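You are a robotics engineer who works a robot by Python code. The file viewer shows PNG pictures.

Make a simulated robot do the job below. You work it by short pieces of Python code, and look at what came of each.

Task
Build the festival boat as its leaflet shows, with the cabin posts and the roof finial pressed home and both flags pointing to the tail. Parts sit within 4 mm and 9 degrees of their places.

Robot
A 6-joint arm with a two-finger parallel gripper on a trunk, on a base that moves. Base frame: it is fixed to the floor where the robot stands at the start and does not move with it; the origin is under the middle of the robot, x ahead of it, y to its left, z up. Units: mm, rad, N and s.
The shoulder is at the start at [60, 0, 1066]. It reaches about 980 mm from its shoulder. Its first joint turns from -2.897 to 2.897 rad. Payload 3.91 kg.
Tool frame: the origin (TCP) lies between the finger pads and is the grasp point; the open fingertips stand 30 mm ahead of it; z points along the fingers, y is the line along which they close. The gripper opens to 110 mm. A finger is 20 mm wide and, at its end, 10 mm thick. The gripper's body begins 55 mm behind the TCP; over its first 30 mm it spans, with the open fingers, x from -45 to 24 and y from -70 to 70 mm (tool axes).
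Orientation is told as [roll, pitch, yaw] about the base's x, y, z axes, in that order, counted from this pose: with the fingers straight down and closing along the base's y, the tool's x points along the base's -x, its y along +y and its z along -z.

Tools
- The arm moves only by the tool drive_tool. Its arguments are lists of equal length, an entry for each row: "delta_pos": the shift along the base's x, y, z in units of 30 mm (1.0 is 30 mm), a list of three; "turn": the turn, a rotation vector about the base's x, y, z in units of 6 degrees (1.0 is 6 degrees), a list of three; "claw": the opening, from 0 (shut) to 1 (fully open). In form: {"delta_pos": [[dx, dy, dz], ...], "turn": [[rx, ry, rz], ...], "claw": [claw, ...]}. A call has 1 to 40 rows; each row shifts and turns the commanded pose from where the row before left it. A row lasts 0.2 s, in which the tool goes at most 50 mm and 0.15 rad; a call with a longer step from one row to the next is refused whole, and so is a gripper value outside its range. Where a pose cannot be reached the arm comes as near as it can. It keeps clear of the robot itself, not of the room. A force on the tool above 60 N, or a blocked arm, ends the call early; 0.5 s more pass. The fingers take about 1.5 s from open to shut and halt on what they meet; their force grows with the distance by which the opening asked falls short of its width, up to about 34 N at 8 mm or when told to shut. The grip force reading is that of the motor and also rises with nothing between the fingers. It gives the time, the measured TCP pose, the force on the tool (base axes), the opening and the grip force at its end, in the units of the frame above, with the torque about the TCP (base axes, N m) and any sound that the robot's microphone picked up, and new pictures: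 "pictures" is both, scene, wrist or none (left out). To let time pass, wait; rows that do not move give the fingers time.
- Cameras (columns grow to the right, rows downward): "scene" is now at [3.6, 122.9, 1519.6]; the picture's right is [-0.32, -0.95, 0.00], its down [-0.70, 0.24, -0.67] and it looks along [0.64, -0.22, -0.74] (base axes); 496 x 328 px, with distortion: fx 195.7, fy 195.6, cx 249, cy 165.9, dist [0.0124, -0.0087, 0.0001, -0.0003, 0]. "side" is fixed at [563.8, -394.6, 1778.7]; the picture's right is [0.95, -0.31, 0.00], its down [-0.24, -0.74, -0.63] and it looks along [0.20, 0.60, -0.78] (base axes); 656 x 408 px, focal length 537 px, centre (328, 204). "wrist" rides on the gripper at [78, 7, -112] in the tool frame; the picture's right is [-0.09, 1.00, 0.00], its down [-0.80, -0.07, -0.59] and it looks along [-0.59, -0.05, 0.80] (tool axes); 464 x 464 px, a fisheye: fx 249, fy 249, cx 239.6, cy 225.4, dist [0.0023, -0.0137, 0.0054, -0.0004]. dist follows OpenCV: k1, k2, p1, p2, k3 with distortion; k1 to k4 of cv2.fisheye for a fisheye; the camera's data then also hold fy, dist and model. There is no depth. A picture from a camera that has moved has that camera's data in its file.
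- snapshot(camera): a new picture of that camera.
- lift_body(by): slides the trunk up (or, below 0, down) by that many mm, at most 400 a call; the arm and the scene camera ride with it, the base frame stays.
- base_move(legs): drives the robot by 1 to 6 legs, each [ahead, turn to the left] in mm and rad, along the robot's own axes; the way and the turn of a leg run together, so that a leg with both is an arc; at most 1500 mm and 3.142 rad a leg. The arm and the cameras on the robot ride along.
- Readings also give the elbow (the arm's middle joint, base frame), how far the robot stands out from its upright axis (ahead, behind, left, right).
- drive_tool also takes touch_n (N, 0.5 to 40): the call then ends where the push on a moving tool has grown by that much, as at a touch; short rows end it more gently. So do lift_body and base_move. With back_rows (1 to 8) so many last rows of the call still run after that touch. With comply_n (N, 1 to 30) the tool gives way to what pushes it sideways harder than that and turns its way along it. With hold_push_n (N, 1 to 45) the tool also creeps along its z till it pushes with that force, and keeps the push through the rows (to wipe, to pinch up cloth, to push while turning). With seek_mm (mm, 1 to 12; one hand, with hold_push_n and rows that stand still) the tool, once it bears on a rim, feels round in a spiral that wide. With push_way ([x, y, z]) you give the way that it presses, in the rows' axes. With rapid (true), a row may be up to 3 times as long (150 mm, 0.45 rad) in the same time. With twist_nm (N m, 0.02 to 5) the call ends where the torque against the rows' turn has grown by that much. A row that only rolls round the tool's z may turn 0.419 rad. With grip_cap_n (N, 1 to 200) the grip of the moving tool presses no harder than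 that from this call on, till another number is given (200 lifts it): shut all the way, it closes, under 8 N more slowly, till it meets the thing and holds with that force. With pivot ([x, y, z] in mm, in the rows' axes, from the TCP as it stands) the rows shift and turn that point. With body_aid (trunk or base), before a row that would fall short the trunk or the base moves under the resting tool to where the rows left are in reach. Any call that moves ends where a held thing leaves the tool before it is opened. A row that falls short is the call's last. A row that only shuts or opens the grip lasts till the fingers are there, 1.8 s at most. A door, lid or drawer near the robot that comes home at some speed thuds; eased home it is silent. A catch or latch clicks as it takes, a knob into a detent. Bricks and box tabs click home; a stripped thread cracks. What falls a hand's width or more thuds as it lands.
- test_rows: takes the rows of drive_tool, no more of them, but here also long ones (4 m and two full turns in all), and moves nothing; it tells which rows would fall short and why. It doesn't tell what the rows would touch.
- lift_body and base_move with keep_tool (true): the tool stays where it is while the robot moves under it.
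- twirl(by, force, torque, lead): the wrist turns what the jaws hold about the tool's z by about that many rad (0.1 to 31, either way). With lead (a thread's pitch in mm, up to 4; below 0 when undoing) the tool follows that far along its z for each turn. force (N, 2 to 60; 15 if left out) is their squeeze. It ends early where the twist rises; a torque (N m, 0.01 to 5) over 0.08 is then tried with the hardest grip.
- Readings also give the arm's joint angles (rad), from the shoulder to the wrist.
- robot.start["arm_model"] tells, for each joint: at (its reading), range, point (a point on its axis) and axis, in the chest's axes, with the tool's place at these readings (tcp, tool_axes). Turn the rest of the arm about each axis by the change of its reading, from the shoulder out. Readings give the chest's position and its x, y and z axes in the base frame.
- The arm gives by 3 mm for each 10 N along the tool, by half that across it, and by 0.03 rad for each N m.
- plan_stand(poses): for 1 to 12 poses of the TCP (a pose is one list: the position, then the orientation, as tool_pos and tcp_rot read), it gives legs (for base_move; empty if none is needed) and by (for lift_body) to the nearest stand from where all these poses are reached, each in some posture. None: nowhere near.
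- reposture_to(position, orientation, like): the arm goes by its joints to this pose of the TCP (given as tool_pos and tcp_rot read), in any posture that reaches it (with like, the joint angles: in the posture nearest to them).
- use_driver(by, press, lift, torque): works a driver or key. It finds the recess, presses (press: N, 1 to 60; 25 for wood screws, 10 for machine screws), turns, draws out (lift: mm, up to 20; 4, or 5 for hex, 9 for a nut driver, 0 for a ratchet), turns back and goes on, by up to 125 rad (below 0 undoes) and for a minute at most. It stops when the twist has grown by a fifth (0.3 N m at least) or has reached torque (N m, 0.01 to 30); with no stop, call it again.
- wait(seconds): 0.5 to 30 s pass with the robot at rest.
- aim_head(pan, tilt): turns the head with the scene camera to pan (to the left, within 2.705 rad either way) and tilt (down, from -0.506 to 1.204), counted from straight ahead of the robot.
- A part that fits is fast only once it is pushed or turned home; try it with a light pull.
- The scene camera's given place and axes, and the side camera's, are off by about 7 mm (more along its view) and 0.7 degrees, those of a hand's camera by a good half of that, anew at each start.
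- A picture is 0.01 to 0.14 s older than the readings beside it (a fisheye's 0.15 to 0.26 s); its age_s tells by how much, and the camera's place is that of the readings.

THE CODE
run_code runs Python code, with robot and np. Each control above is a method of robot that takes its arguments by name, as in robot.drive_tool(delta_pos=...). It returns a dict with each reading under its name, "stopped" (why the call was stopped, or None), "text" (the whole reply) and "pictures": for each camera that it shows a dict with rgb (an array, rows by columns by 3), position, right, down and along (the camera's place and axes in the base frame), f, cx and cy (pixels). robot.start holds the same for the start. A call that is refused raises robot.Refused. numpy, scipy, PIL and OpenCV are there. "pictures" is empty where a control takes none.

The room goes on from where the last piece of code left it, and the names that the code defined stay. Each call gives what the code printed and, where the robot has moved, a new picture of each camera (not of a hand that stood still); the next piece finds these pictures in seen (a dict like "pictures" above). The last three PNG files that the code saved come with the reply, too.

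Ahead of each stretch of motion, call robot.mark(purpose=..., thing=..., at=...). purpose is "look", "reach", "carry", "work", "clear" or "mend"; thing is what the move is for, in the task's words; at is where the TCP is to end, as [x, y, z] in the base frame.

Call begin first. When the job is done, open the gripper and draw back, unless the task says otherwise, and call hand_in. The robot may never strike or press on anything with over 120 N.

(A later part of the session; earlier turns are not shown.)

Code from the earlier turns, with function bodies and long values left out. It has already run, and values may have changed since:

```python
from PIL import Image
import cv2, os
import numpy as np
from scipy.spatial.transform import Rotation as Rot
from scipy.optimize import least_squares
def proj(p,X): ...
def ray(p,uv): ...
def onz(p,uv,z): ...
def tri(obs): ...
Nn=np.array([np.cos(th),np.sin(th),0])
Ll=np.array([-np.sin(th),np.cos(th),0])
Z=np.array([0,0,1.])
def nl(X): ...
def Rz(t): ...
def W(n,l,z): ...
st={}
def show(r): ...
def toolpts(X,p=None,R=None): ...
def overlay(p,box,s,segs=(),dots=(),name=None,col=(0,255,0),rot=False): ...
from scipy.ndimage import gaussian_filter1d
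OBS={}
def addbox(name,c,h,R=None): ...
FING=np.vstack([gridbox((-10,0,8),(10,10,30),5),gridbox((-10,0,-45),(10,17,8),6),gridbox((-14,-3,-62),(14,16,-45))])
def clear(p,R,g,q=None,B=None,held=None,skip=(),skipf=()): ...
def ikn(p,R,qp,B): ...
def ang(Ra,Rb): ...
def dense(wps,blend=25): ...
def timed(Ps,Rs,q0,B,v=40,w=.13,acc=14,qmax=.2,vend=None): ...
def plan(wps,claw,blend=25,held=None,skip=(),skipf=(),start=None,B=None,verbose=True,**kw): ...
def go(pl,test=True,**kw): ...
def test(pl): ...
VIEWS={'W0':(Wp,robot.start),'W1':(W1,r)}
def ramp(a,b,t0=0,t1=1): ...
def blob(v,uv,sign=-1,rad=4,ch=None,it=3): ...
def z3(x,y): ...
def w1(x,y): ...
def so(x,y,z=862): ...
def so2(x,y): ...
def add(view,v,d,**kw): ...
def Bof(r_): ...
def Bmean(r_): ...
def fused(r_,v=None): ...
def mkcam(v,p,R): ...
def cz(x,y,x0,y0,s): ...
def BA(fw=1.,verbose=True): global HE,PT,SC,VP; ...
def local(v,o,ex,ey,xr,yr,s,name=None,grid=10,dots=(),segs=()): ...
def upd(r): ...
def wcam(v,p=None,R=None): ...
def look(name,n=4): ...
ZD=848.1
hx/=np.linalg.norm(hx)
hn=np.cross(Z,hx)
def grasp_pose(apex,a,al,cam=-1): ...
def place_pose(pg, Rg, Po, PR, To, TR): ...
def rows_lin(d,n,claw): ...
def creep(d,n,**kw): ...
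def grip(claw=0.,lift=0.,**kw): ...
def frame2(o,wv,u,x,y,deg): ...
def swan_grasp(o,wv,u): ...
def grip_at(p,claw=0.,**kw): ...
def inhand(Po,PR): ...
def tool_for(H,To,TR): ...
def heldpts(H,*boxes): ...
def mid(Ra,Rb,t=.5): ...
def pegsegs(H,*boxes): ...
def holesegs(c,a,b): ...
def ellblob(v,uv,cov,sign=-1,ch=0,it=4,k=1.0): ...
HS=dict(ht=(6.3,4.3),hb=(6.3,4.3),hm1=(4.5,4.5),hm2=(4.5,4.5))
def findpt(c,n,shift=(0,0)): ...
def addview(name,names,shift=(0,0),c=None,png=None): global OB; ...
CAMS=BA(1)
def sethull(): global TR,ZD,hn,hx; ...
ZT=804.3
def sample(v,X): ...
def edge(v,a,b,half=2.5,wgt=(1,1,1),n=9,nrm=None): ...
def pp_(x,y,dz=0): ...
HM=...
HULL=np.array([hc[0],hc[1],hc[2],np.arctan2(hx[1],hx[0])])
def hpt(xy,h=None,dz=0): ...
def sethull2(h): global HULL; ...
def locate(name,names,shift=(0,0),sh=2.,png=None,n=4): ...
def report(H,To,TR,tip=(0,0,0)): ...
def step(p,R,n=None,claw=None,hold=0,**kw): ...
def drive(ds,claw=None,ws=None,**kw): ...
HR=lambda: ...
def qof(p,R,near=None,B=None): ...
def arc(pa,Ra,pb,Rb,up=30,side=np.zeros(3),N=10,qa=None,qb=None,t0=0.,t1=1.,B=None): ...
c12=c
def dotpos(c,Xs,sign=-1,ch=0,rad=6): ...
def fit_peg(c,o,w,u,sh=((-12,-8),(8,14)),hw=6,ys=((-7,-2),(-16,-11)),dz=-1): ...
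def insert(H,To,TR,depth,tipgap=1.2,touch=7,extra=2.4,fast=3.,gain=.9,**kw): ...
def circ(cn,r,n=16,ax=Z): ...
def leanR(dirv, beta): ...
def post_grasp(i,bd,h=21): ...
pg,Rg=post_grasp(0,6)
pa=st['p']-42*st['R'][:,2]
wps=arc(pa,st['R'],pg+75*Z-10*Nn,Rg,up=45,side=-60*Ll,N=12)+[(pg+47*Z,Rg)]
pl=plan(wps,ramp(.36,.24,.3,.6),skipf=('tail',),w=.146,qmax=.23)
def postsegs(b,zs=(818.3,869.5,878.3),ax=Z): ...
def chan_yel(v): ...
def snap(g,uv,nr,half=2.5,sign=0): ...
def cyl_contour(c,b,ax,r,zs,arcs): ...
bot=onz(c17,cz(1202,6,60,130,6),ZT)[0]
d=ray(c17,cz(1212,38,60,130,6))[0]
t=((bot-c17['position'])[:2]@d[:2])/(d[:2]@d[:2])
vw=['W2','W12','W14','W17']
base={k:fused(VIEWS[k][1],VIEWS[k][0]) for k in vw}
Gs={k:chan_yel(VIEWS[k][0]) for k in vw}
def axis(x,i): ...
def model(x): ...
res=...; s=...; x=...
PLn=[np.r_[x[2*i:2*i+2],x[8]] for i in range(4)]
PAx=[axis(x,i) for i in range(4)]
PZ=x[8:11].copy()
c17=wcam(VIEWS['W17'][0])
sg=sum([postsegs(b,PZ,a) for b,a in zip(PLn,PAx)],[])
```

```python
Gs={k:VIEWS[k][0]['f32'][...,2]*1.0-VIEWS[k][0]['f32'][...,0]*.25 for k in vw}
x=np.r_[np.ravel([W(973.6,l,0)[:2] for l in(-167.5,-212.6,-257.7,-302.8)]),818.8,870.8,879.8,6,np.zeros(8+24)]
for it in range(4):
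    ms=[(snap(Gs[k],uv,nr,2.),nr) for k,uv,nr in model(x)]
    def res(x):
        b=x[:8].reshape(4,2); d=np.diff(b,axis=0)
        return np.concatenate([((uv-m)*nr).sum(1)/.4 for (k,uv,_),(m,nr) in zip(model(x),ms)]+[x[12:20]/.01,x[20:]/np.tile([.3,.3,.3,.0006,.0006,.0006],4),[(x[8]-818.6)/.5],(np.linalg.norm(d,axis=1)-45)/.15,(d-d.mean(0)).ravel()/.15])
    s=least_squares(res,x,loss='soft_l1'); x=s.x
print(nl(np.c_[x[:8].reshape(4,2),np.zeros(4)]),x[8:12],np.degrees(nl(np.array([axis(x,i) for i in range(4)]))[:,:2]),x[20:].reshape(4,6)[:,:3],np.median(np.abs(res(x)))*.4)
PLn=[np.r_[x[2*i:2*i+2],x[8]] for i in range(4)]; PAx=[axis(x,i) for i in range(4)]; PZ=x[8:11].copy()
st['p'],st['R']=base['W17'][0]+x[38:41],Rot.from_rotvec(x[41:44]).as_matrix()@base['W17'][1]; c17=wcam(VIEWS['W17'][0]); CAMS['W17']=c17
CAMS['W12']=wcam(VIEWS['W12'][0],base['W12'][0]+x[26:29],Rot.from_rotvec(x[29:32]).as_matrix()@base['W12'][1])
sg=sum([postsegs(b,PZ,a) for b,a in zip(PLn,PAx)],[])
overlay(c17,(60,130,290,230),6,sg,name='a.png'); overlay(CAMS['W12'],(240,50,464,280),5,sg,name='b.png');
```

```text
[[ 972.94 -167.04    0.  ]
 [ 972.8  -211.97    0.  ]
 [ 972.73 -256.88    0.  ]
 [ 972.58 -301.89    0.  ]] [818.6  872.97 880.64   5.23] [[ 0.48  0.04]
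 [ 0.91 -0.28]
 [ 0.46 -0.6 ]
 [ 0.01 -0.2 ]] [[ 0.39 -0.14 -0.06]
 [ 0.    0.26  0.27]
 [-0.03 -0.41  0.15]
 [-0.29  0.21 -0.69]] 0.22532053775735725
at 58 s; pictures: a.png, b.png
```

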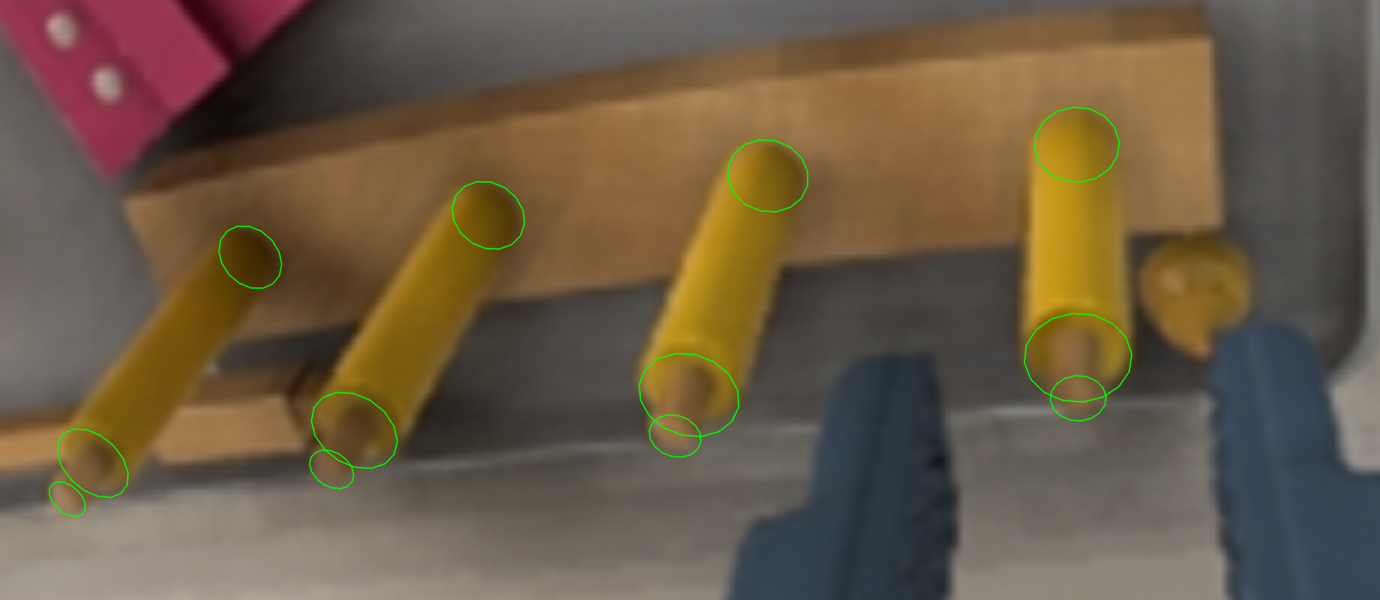

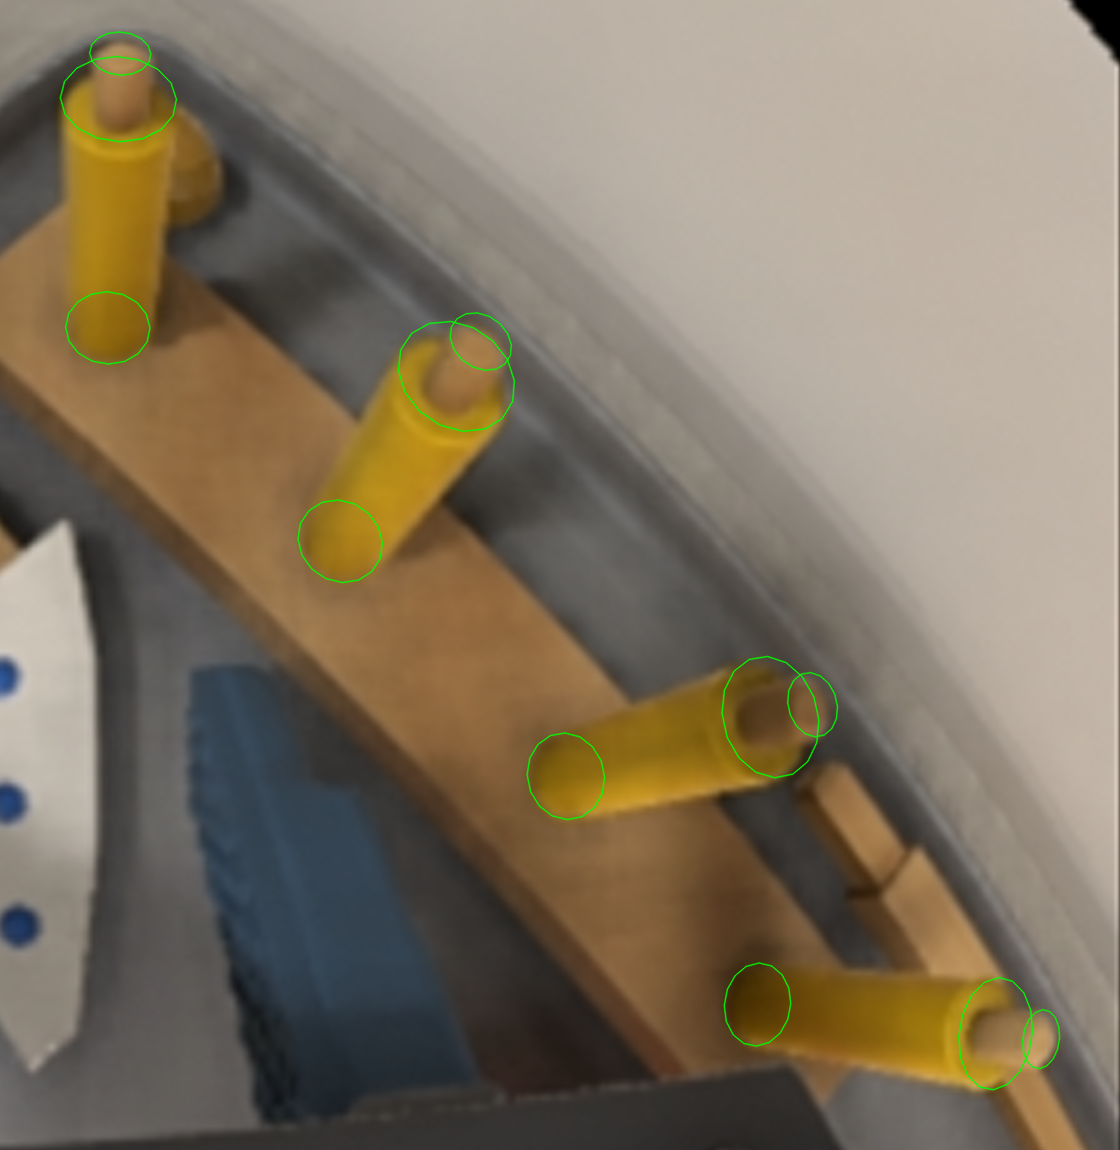

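```python
PLn=[W(n,l,818.8) for n,l in((973.4,-167.6),(973.2,-212.6),(973.0,-257.6),(972.8,-302.6))]; PZ=np.array([818.8,870.6,880.6])
st['p'],st['R']=base['W17']; CAMS['W17']=c17=wcam(VIEWS['W17'][0]); CAMS['W12']=c12
pg,Rg=post_grasp(0,6)
pl=plan([(pg,Rg)],.24,skipf=('post0',),v=18,acc=8); r=go(pl,pictures='wrist')
c=look('W18'); im1=overlay(c,(160,140,310,290),5,postsegs(PLn[0],PZ)+postsegs(PLn[1],PZ)); Image.fromarray(im1).save('a.png')
```

```text
rows 5 joint margin 0.56 min|q5| 1.15 q end [-0.3   1.26  0.63 -0.03  1.15  0.29] clear [(8.9, ('fing', 'post1'), 4), (20.8, ('fing', 'rack'), 5), (34.8, ('fing', 'table'), 5), (35.7, ('body', 'wall'), 4)]
stop: None | t 59.3 nl [ 971.3  -169.38  869.71] F(nlz) [ 0.31  0.39 -0.9 ] M [-0.02, -0.02, -0.02] open 26.7 grip 0.1 q [-0.3   1.26  0.61 -0.03  1.16  0.29]
    joints allow a turn about the tool's z of: [2.618, -3.316]
   off target nlz [ 1.04 -1.78  0.07] deg 0.15
at 59 s; pictures: scene, wrist, side, a.png
```

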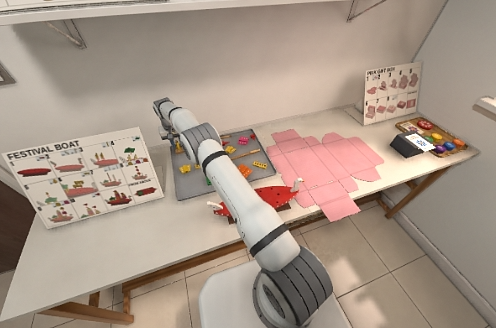

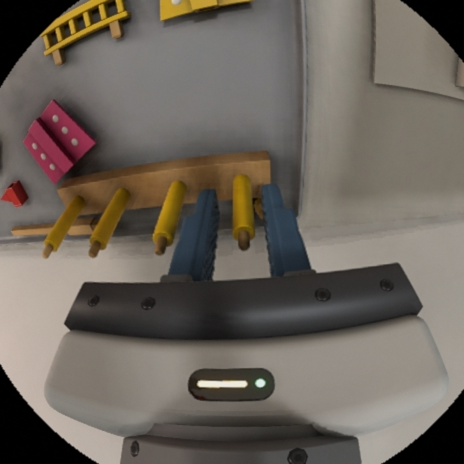

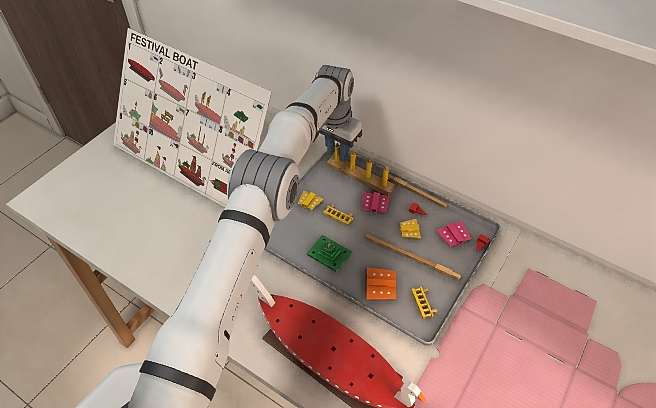

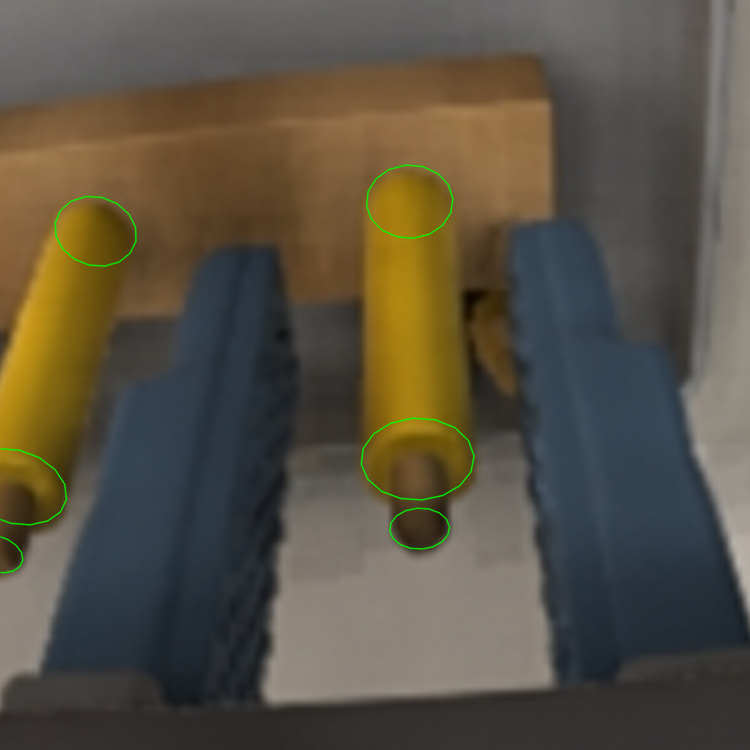

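```python
CMD=[]   # (sum of shifts, sum of turns as matrix, last rows, result)
cum={'p':np.zeros(3),'R':np.eye(3)}
def dtool(**kw):
    r=robot.drive_tool(**kw); ds=np.array(kw['delta_pos'])*30; ws=np.array(kw['turn'])*np.radians(6)
    upd(r); CMD.append(dict(ds=ds,ws=ws,r=r,p=st['p'].copy(),R=st['R'].copy(),B=st['B'])); st['claw']=kw['claw'][-1]; return r
def go(pl,**kw):
    for a in range(0,pl['n'],40):
        r=dtool(**{k:v[a:a+40] for k,v in pl['rows'].items()},**kw)
        if r['stopped']: break
    show(r); e=pl['end']; print('   off target nlz',nl(st['p']-e[0])[0],'deg %.2f'%np.degrees(ang(st['R'],e[1]))); return r
def drive(ds,claw=None,ws=None,**kw):
    cl=st['claw'] if claw is None else claw; cl=list(cl) if hasattr(cl,'__len__') else [cl]*len(ds)
    ws=[[0,0,0]]*len(ds) if ws is None else [(np.array(w)/np.radians(6)).tolist() for w in ws]
    r=dtool(delta_pos=[(np.array(d,float)/30).tolist() for d in ds],turn=ws,claw=cl,**kw); show(r); return r
def show(r):
    print('stop:',(r['stopped'] or '')[:60],'| t',r['time_s'],'nl',nl(st['p'])[0],'F(nlz)',nl(np.array(r['force']))[0],'M',r['moment'],'open',r['opening'],'grip',r['gripper_force'],'q',st['q'])
    keys=('time_s','tool_pos','tcp_rot','force','moment','opening','gripper_force','joint angles','elbow','trunk travel','robot x','stands out','chest','head pan','joints allow','stopped in row')
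    for l in r['text'].split('\n'):
        if not l.startswith(keys): print('   ',l)
O3=np.zeros(3)
def grip(claw=0.,lift=0.,**kw): return drive([lift*Z,O3],[claw,claw],**kw)
r=drive([.9*Ll,O3,O3],[.24,0,0],pictures='wrist'); print(nl(st['p']-pg))
c19=look('W19'); overlay(c19,(160,140,310,290),6,postsegs(PLn[0],PZ)+postsegs(PLn[1],PZ),name='a.png');
```

```text
stop:  | t 60.4 nl [ 971.3  -167.98  869.92] F(nlz) [-0.67  0.28  1.1 ] M [-0.02, -0.04, 0.01] open 11.0 grip 33.6 q [-0.3   1.27  0.61 -0.03  1.17  0.29]
    mean force: [0.07, 0.0, 0.0]
[[ 1.04 -0.38  0.29]]
at 60 s; pictures: scene, wrist, side, a.png
```

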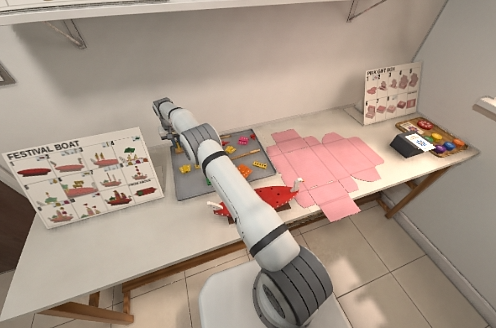

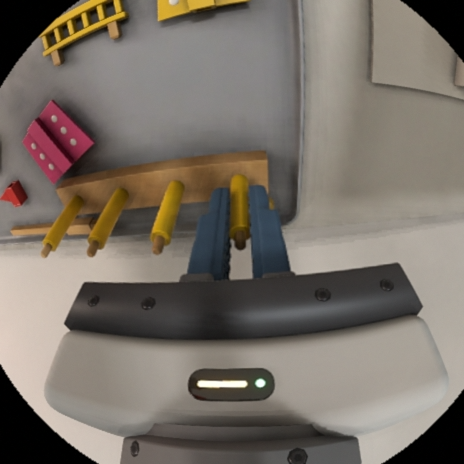

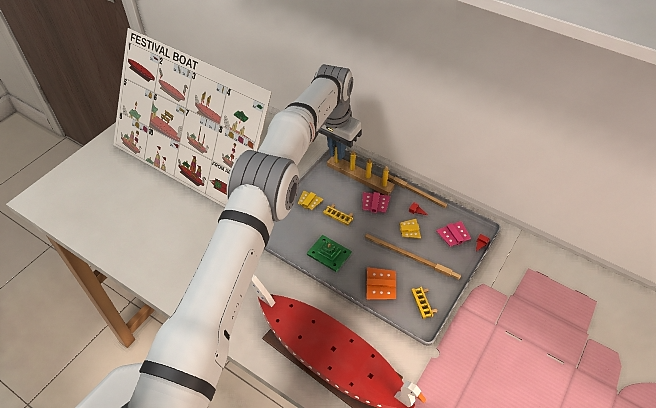

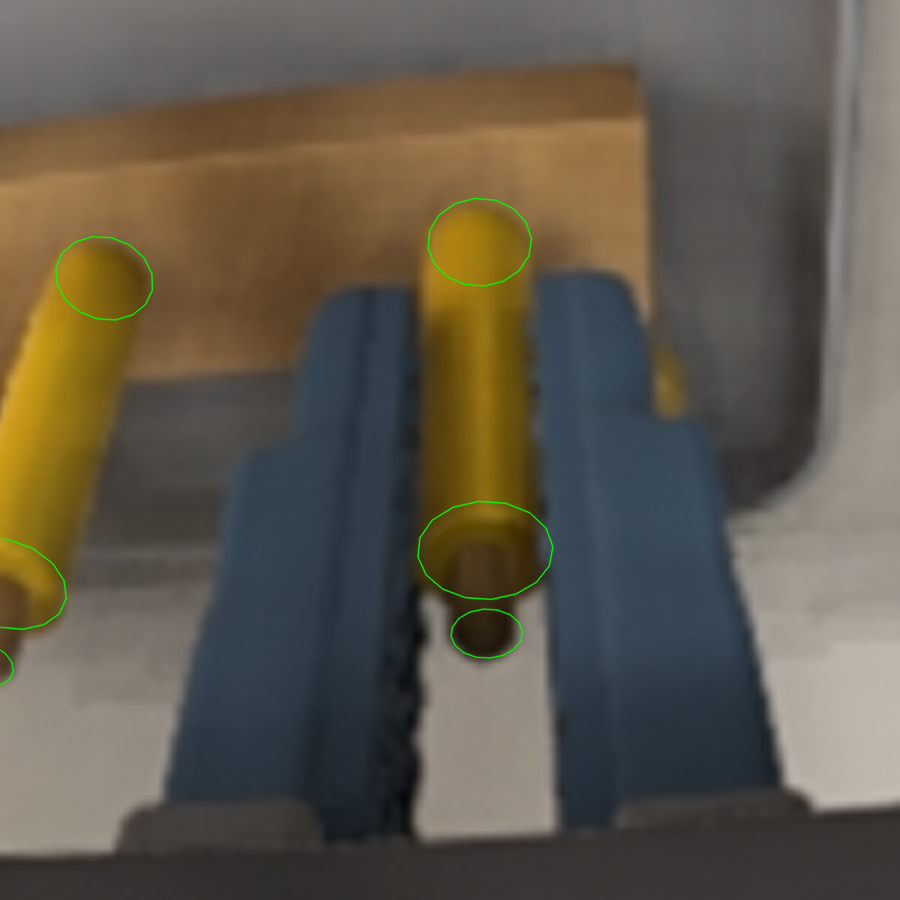

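```python
def post_inhand(i,dn=.4):
    Hp,HRm=inhand(PLn[i]+dn*Nn,np.c_[Nn,Ll,Z]); Hp[1]=0.
    a=HRm[:,2].copy(); a[1]=0; a/=np.linalg.norm(a); y=np.array([0,1.,0]); return Hp,np.c_[np.cross(y,a),y,a]
H=post_inhand(0); print(H)
robot.mark(purpose='carry',thing='cabin post 1',at=(PT['hpTF']+51*Z).tolist())
r=drive([2*Z,5*Z,8*Z,8*Z,4*Z],pictures='wrist'); c=look('W20')
def heldpost(H,L=12):
    b=toolpts(H[0])[0]; a=st['R']@H[1][:,2]; return postsegs(b,b[2]+PZ-PZ[0],a)+circ(b-L*a,3,ax=a)
overlay(c,(190,130,290,270),7,heldpost(H)+circ(PLn[0],3.5),name='a.png');
```

```text
(array([ 2.79,  0.  , 51.11]), array([[-0.99,  0.  , -0.1 ],
       [ 0.  ,  1.  ,  0.  ],
       [ 0.1 ,  0.  , -0.99]]))
stop:  | t 61.9 nl [ 971.35 -166.7   897.44] F(nlz) [ 0.8  -0.12 -0.2 ] M [-0.01, -0.01, -0.03] open 11.0 grip 33.7 q [-0.3   1.24  0.59 -0.03  1.21  0.29]
at 62 s; pictures: scene, wrist, side, a.png
```

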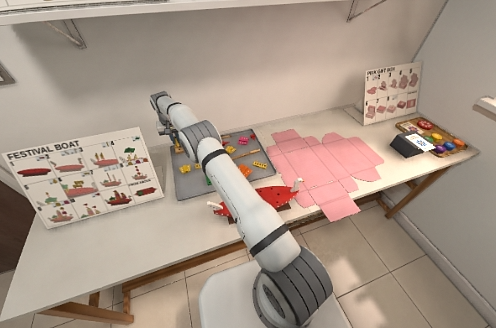

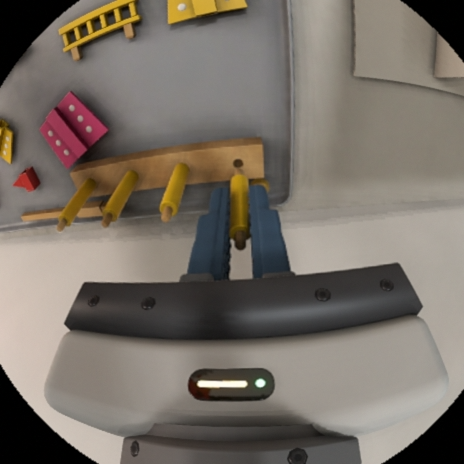

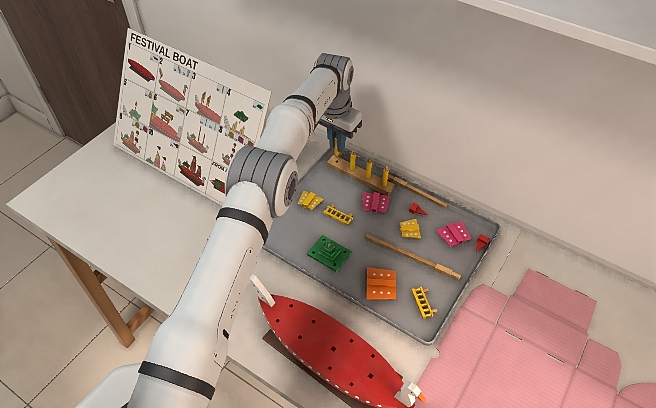

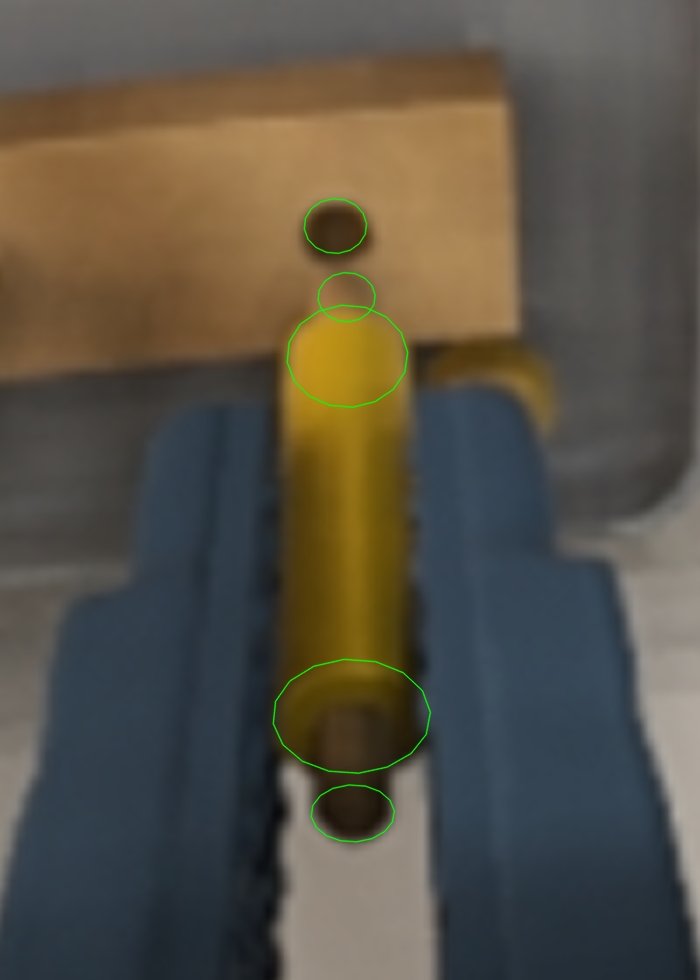

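```python
OBS.pop('post0',None)
def post_target(h,yaw):
    d=Rz(np.radians(yaw))@hn; return np.c_[d,np.cross(Z,d),Z]
HP=heldpts(H,((-6,-6,-12),(6,6,52)))
TR=post_target('hpTF',-50); pq,Rq=tool_for(H,PT['hpTF'],TR)
pl=plan(arc(st['p']+25*Z-12*Nn,st['R'],pq+60*Z,Rq,up=15,side=-30*Ll,N=8)+[(pq+17*Z,Rq)],0,held=HP); print(pl['clear'][:8]); test(pl)
assert pl['clear'][0][0]>3
r=go(pl)
c=locate('W21',['hpTN','hpBF','hpBN','hm1','hrTF','hrTN','hm2'],sh=.7,png='b.png'); report(H,PT['hpTF'],TR,(0,0,-12))
overlay(c,(190,130,290,270),7,heldpost(H)+circ(PT['hpTF'],3.2),name='a.png');
```

```text
rows 16 joint margin 0.17 min|q5| 0.42 q end [-0.24  0.29  2.39 -0.23  0.42  1.37] clear [(5.0, ('held', 'hull'), 16), (18.7, ('fing', 'tail'), 16), (23.7, ('held', 'rack'), 1), (24.2, ('fing', 'post1'), 2)]
[(5.0, ('held', 'hull'), 16), (18.7, ('fing', 'tail'), 16), (23.7, ('held', 'rack'), 1), (24.2, ('fing', 'post1'), 2), (24.3, ('held', 'tail'), 15), (29.4, ('held', 'post1'), 3), (37.3, ('fing', 'hull'), 16), (37.7, ('held', 'table'), 1)]
every row is in reach
stop:  | t 65.5 nl [ 576.19 -318.63  917.01] F(nlz) [-0.11  0.34 -0.3 ] M [0.01, -0.01, 0.02] open 11.0 grip 34.0 q [-0.24  0.3   2.39 -0.24  0.43  1.37]
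   off target nlz [ 1.08  0.56 -0.74] deg 0.29
locate: tool d [-0.34 -0.05  0.05] hull d [1.17 0.17] -0.22 deg res {'hpTN': 0.31, 'hpBF': 4.24, 'hpBN': 0.1, 'hm1': 0.32, 'hrTF': 0.32, 'hrTN': 0.21, 'hm2': 7.38}
tip - target (along, across, up): -0.05 -1.39 4.37  tilt deg about (along, across, up): -0.11 -0.27 0.04
at 65 s; pictures: scene, wrist, side, b.png, a.png
```

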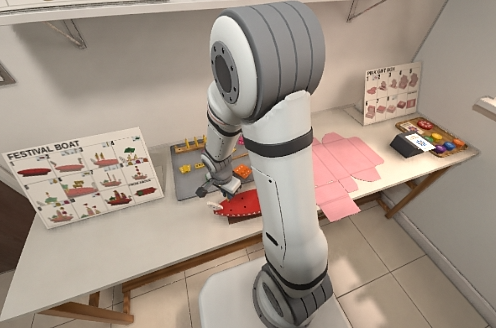

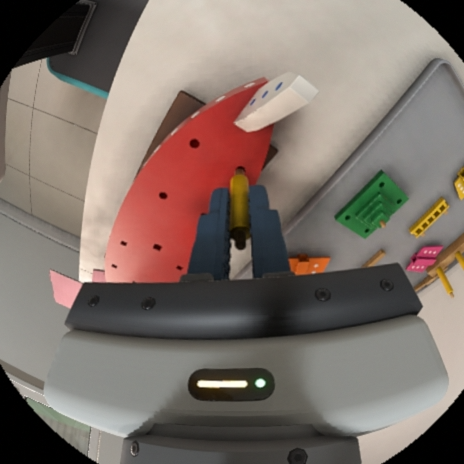

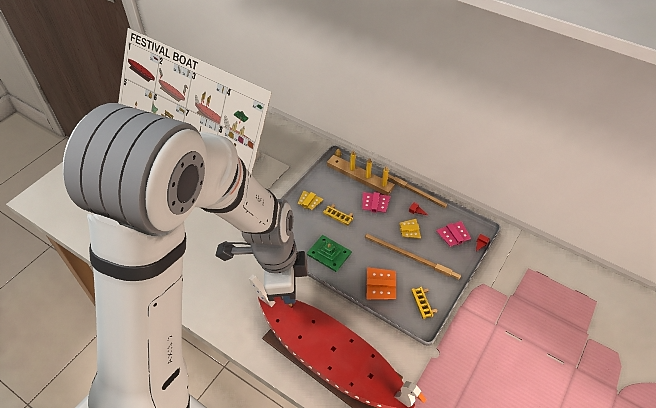

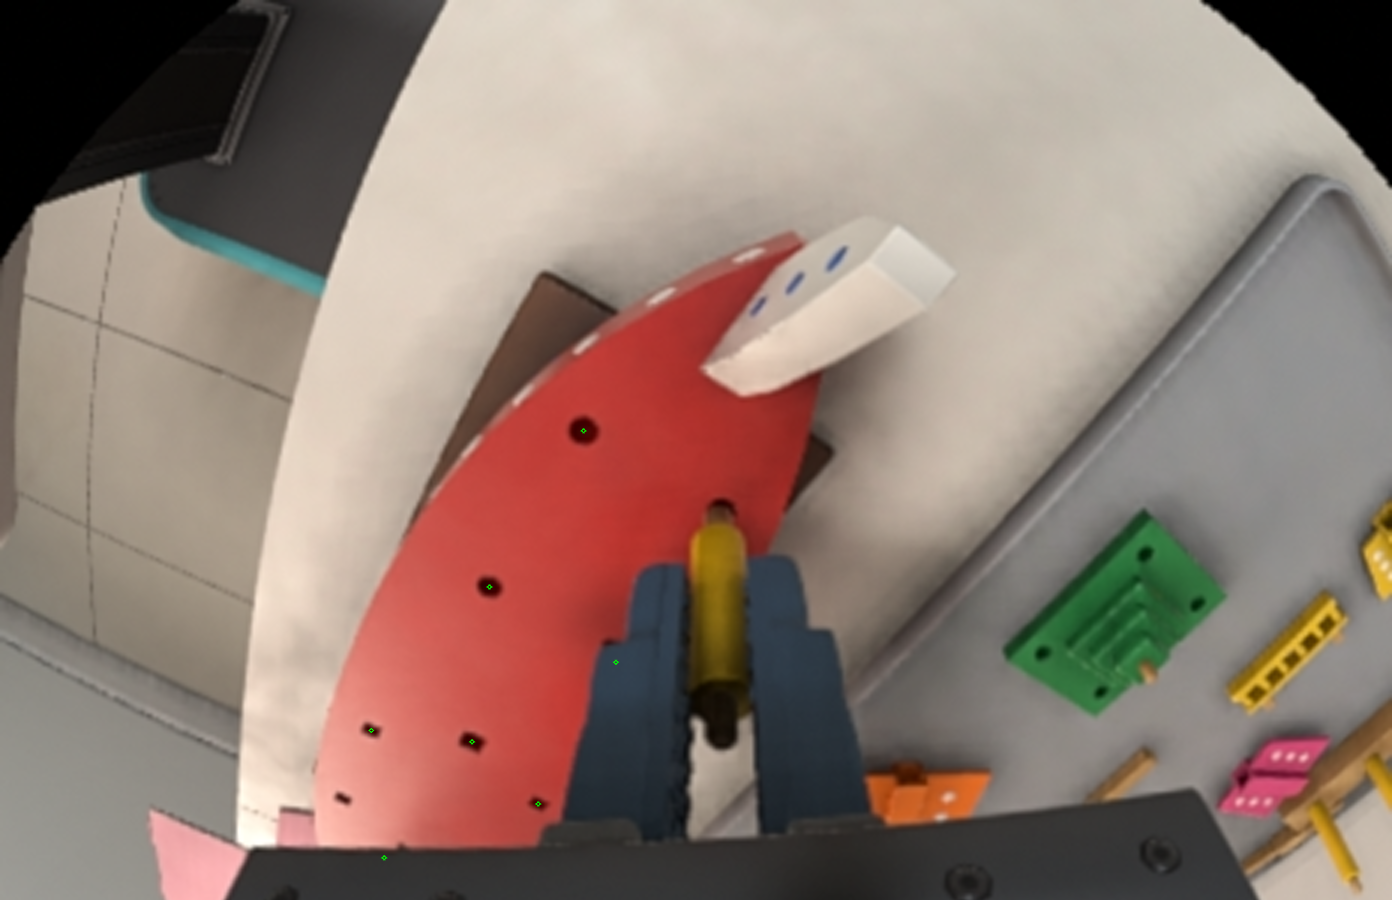

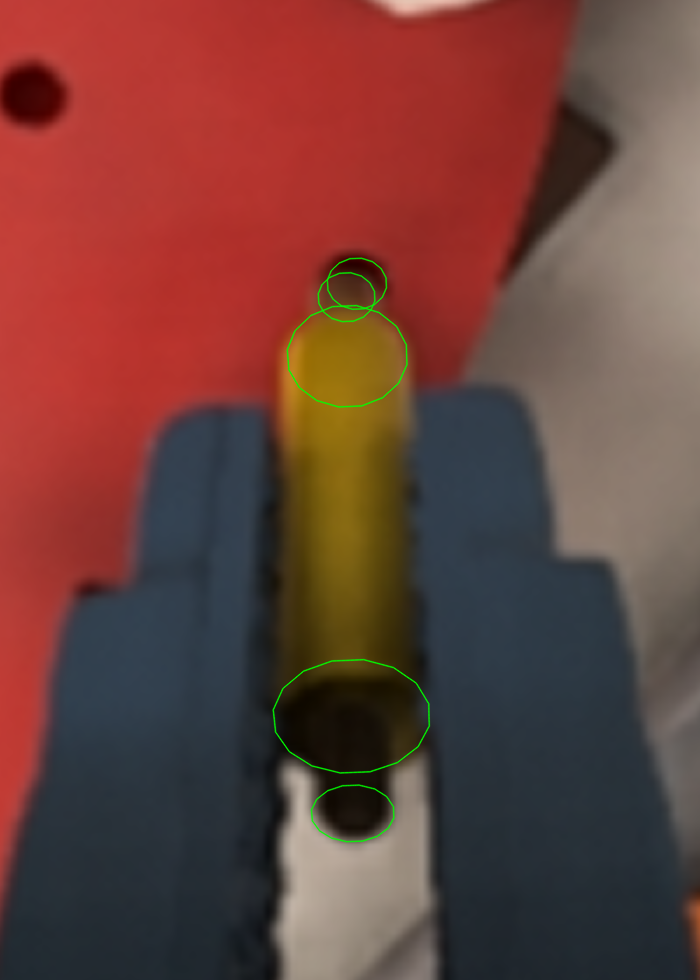

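```python
USED={'hb','ht'}
def visible(c,n,uv):
    if not(6<uv[0]<458 and 6<uv[1]<458): return False
    a,b=HS.get(n,(3.3,3.3)); u0=proj(c,PT[n])[0]
    ring=np.array([PT[n]+(a+2.5)*1.15*np.cos(t)*hx+(b+2.5)*1.15*np.sin(t)*hn for t in np.linspace(0,6.28,16,endpoint=False)])
    q=proj(c,ring)-u0; q=(q*(1+1./np.linalg.norm(q,axis=1))[:,None]+uv).astype(np.float32); col=cv2.remap(c['f32'],q[:,0][None],q[:,1][None],cv2.INTER_LINEAR)[0]
    ctr=cv2.remap(c['f32'],np.float32([[uv[0]]]),np.float32([[uv[1]]]),cv2.INTER_LINEAR)[0,0]
    red=(col[:,0]>1.25*col[:,1])&(col[:,0]>1.25*col[:,2])&(col[:,1]<1.35*col[:,2]+8)&(col[:,0]>ctr[0]+12)
    return red.all() and ctr[0]<.75*np.median(col[:,0])
def locate(name,excl=(),shift=(0,0),sh=.7,png=None,n=4,fresh=True):
    if fresh: c=look(name,n)
    else: st['p'],st['R']=fused(VIEWS[name][1],VIEWS[name][0]); c=wcam(VIEWS[name][0])
    p0,R0_=st['p'].copy(),st['R'].copy(); v=VIEWS[name][0]; names=[];uv=[]
    for k in HM:
        if k in USED or k in excl: continue
        u0=proj(c,PT[k])[0]
        if not(5<u0[0]<459 and 5<u0[1]<459): continue
        with np.errstate(all='ignore'):
            try: q=findpt(c,k,shift)
            except Exception: continue
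        if np.all(np.isfinite(q)) and visible(c,k,q): names.append(k); uv.append(q)
    uv=np.array(uv)
    if not names: print('locate: no holes seen'); return c
    def un(x): return p0+x[:3],Rot.from_rotvec(x[3:6]).as_matrix()@R0_,HULL+[x[6],x[7],0,x[8]]
    def res(x):
        p,R,h=un(x); e=proj(wcam(v,p,R),[hpt(HM[k],h) for k in names])-uv
        return np.r_[e.ravel()/.15,x[:3]/.4,x[3:6]/.0007,x[6:8]/sh,x[8]/(sh/150)]
    s=least_squares(res,np.zeros(9),loss='soft_l1',f_scale=2); p,R,h=un(s.x)
    e=res(s.x)[:2*len(names)].reshape(-1,2)*.15
    print('locate: tool d',nl(s.x[:3])[0],'hull d',nl(np.r_[s.x[6:8],0])[0][:2],'%.2f deg'%np.degrees(s.x[8]),'res',dict(zip(names,np.linalg.norm(e,axis=1).round(2).tolist())))
    st['p'],st['R']=p,R; sethull2(h); c=wcam(v)
    if png:
        im=cv2.resize(v['rgb'],None,fx=3,fy=3,interpolation=cv2.INTER_CUBIC)
        for q in uv: cv2.circle(im,tuple(np.round((q*3+1)*16).astype(int).tolist()),32,(0,255,0),1,cv2.LINE_AA,4)
        Image.fromarray(im[:900]).save(png)
    return c
sethull2(HULL-np.r_[(1.17*Nn+.17*Ll)[:2],0,np.radians(-.22)])
c=locate('W21',fresh=False); report(H,PT['hpTF'],TR,(0,0,-12))
overlay(c,(210,150,270,210),14,heldpost(H)+circ(PT['hpTF'],3.2),name='a.png');
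```

```text
locate: tool d [-0.35  0.02  0.58] hull d [ 1.21 -0.1 ] -0.12 deg res {'hpTN': 0.05, 'hpBN': 0.05, 'hm1': 0.11, 'hrTF': 0.06, 'hrTN': 0.04, 'hrBN': 0.06}
tip - target (along, across, up): -0.33 -1.25 4.90  tilt deg about (along, across, up): -0.11 -0.29 0.04
at 65 s; pictures: a.png
```

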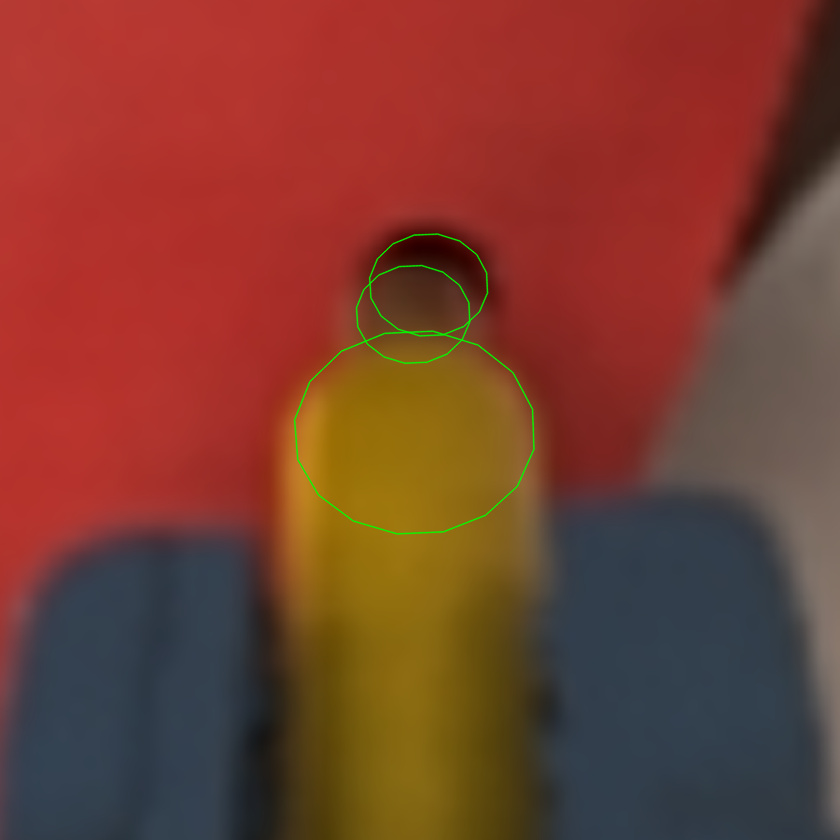

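```python
def align(H,To,TR,h,gain=.9,**kw):
    pq,Rq=tool_for(H,To+h*Z,TR); d=pq-st['p']; d[:2]*=gain; w=Rot.from_matrix(Rq@st['R'].T).as_rotvec(); n=max(2,int(np.ceil(np.linalg.norm(d)/3)))
    return drive([d/n]*n,ws=[w/n]*n,**kw)
TR=post_target('hpTF',-50)
r=align(H,PT['hpTF'],TR,13.3,gain=.8,pictures='wrist')
c=locate('W22',sh=.3); report(H,PT['hpTF'],TR,(0,0,-12))
overlay(c,(210,150,270,210),14,heldpost(H)+circ(PT['hpTF'],3.5),name='a.png');
```

```text
stop:  | t 66.4 nl [ 575.62 -318.9   912.62] F(nlz) [ 0.33 -0.39 -0.2 ] M [-0.03, -0.01, 0.02] open 11.0 grip 33.4 q [-0.23  0.31  2.4  -0.23  0.41  1.36]
locate: tool d [ 0.69 -0.29  1.27] hull d [-0.34  0.13] 0.03 deg res {'hpTN': 0.03, 'hpBN': 0.07, 'hm1': 0.08, 'hrTF': 0.06, 'hrTN': 0.01, 'hrBN': 0.11}
tip - target (along, across, up): -0.33 0.12 1.13  tilt deg about (along, across, up): -0.02 0.28 0.17
at 66 s; pictures: scene, wrist, side, a.png
```

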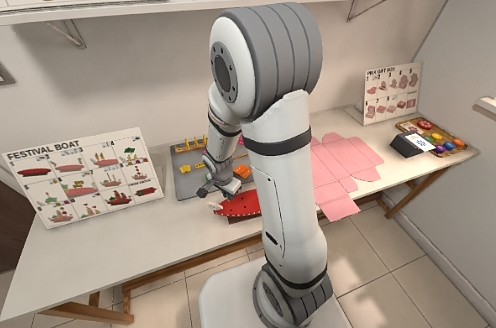

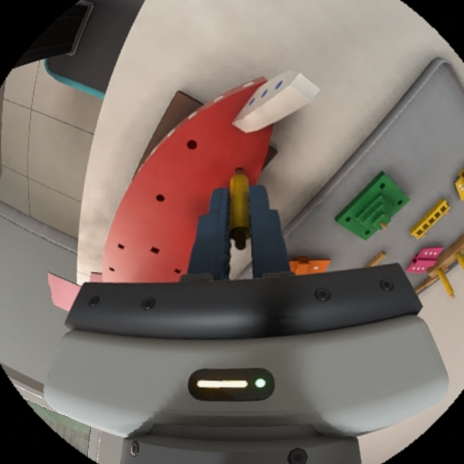

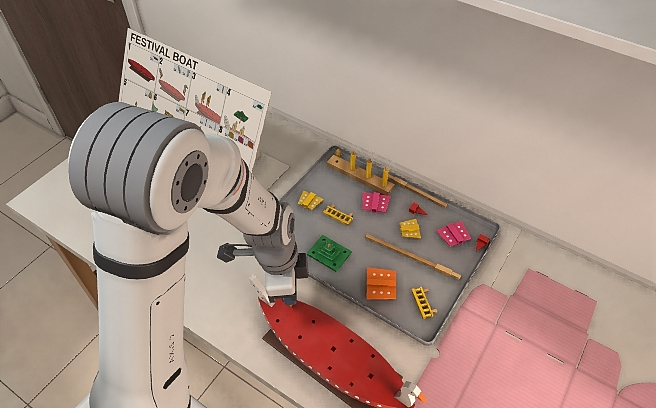

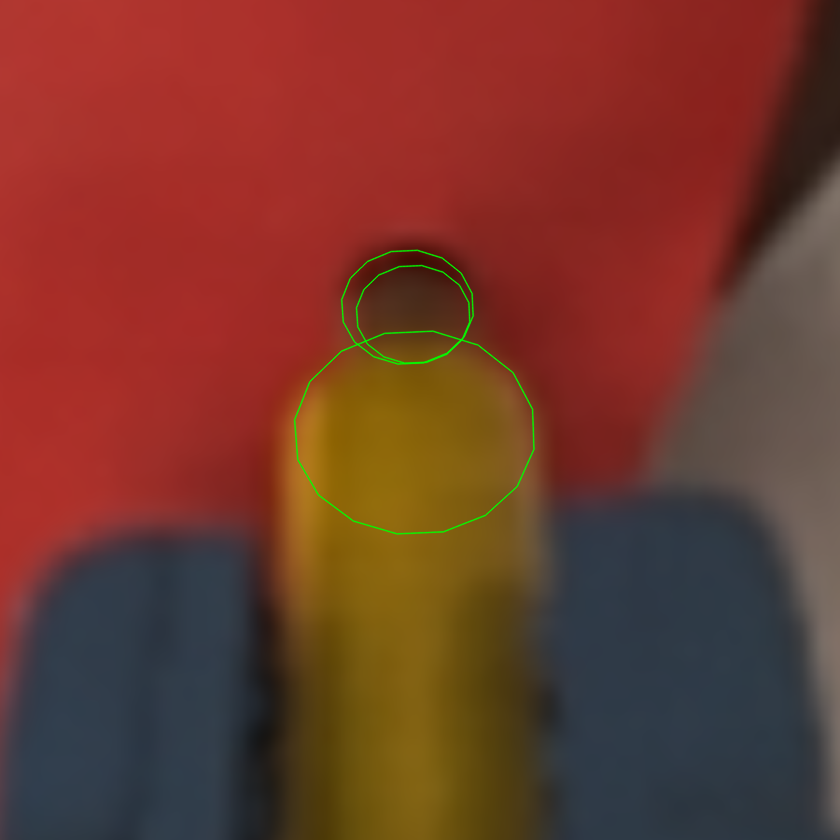

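```python
r=drive([-1.2*Z+.2*hx]+[-1.2*Z]*11,touch_n=7,pictures='wrist')
c=locate('W23',sh=.3); report(H,PT['hpTF'],TR)
overlay(c,(210,150,270,260),9,heldpost(H)+circ(PT['hpTF'],6),name='a.png');
```

```text
stop:  | t 69.2 nl [ 576.1  -320.21  899.63] F(nlz) [0.92 2.46 4.1 ] M [0.05, -0.01, 0.04] open 11.0 grip 34.3 q [-0.23  0.34  2.4  -0.25  0.36  1.38]
    heard: snap
locate: tool d [-0.05  0.36  0.76] hull d [ 0.03 -0.2 ] 0.01 deg res {'hpTN': 0.12, 'hpBN': 0.06, 'hm1': 0.15, 'hrTN': 0.11}
tip - target (along, across, up): 0.10 -0.05 -0.37  tilt deg about (along, across, up): 0.03 0.42 0.21
at 69 s; pictures: scene, wrist, side, a.png
```

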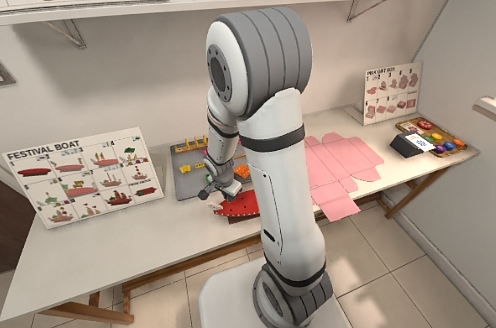

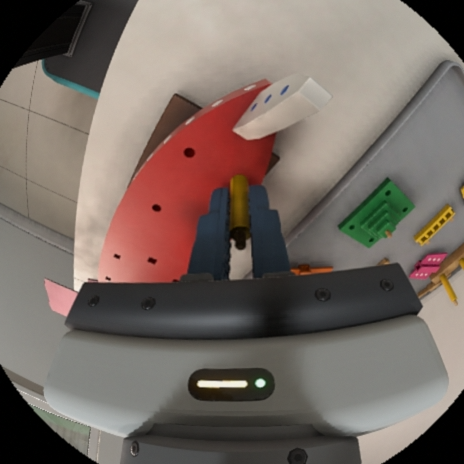

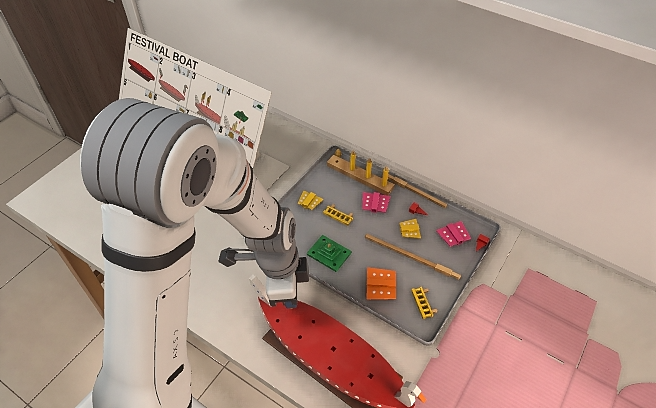

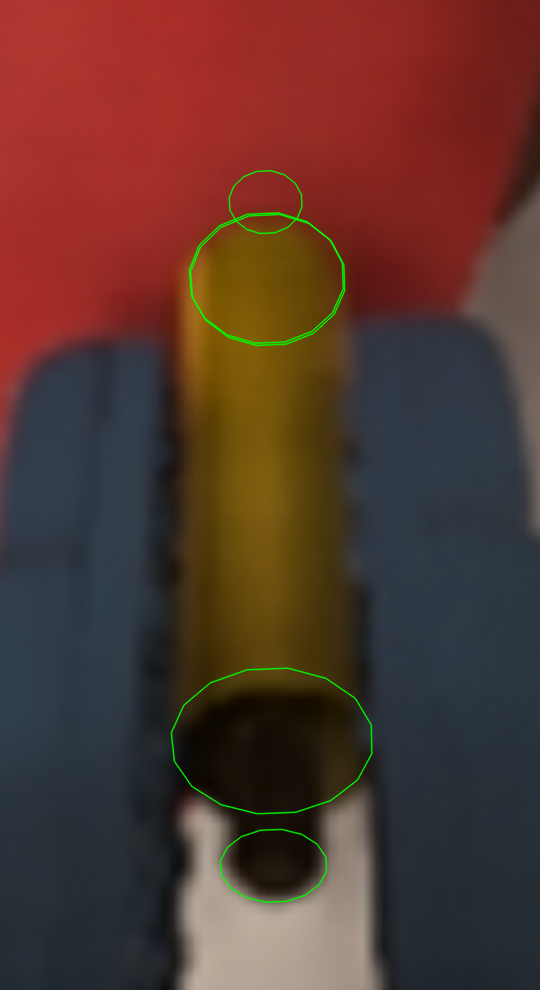

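```python
robot.mark(purpose='work',thing='cabin post 1',at=st['p'].tolist())
z0=st['p'][2]; r=drive([-1*Z]*2+[O3]*2,pictures='wrist'); c=locate('W24',sh=.3); report(H,PT['hpTF'],TR)
USED.add('hpTF'); addbox('PhpTF',PT['hpTF']+31*Z,(6,6,31),HR())
robot.mark(purpose='clear',thing='cabin post 1',at=(st['p']+55*Z).tolist())
r=drive([2.4*Z,O3],[.21,.21])
pg,Rg=post_grasp(1,5)
pl=plan(arc(st['p']+55*Z,st['R'],pg+65*Z,Rg,up=25,N=8)+[(pg+0*Z,Rg)],ramp(.21,.24,.3,.6),skipf=('PhpTF','post1'),blend=20); print(pl['clear'][:8])
def postgap(pl,b,top):
    """least gap between fingers and a post along the path"""
    g=[]
    for i in range(1,pl['n']+1):
        gg=pl['rows']['claw'][i-1]*110; F=np.vstack([FING+[0,gg/2,0],(FING+[0,gg/2,0])*[1,-1,1]])@pl['R'][i].T+pl['P'][i]
        g.append(np.hypot(np.maximum(np.linalg.norm((F-b)[:,:2],axis=1)-6,0),np.maximum(F[:,2]-top,0)).min())
    return np.round(g,1)
print(postgap(pl,PT['hpTF'],ZD+62),postgap(pl,PLn[1],881))
```

```text
stop:  | t 70.1 nl [ 576.19 -320.2   899.53] F(nlz) [-2.27  4.07  9.5 ] M [0.01, 0.07, 0.02] open 11.0 grip 34.0 q [-0.23  0.34  2.4  -0.24  0.37  1.37]
    mean force: [-3.13, 1.8, 9.24]
locate: tool d [-0.01  0.21  0.61] hull d [ 0.   -0.12] -0.00 deg res {'hpTN': 0.11, 'hpBN': 0.07, 'hm1': 0.14, 'hrTN': 0.06}
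tip - target (along, across, up): 0.15 -0.02 -0.62  tilt deg about (along, across, up): -0.09 0.37 0.24
stop:  | t 70.8 nl [ 576.28 -320.62  898.1 ] F(nlz) [-0.51  0.65  0.  ] M [0.02, 0.0, -0.02] open 22.7 grip 0.0 q [-0.23  0.35  2.4  -0.25  0.36  1.38]
rows 17 joint margin 0.17 min|q5| 0.37 q end [-0.24  1.22  0.71 -0.02  1.13  0.23] clear [(9.2, ('fing', 'post2'), 16), (20.4, ('fing', 'tail'), 1), (20.9, ('fing', 'rack'), 17), (26.1, ('fing', 'hull'), 1)]
[(9.2, ('fing', 'post2'), 16), (20.4, ('fing', 'tail'), 1), (20.9, ('fing', 'rack'), 17), (26.1, ('fing', 'hull'), 1), (34.4, ('body', 'wall'), 15), (34.9, ('fing', 'table'), 17), (37.3, ('wrist', 'wall'), 15), (46.6, ('neck', 'wall'), 14)]
[  5.    5.   13.1  32.   69.2 107.9 146.9 185.4 224.4 263.7 303.4 340.3 368.2 380.4 378.1 376.8 376.5] [375.3 377.  365.3 328.8 291.9 253.9 216.1 178.6 141.6 105.3  70.9  43.4  28.5   9.2   7.2   7.2   7.2]
at 71 s; pictures: scene, wrist, side
```

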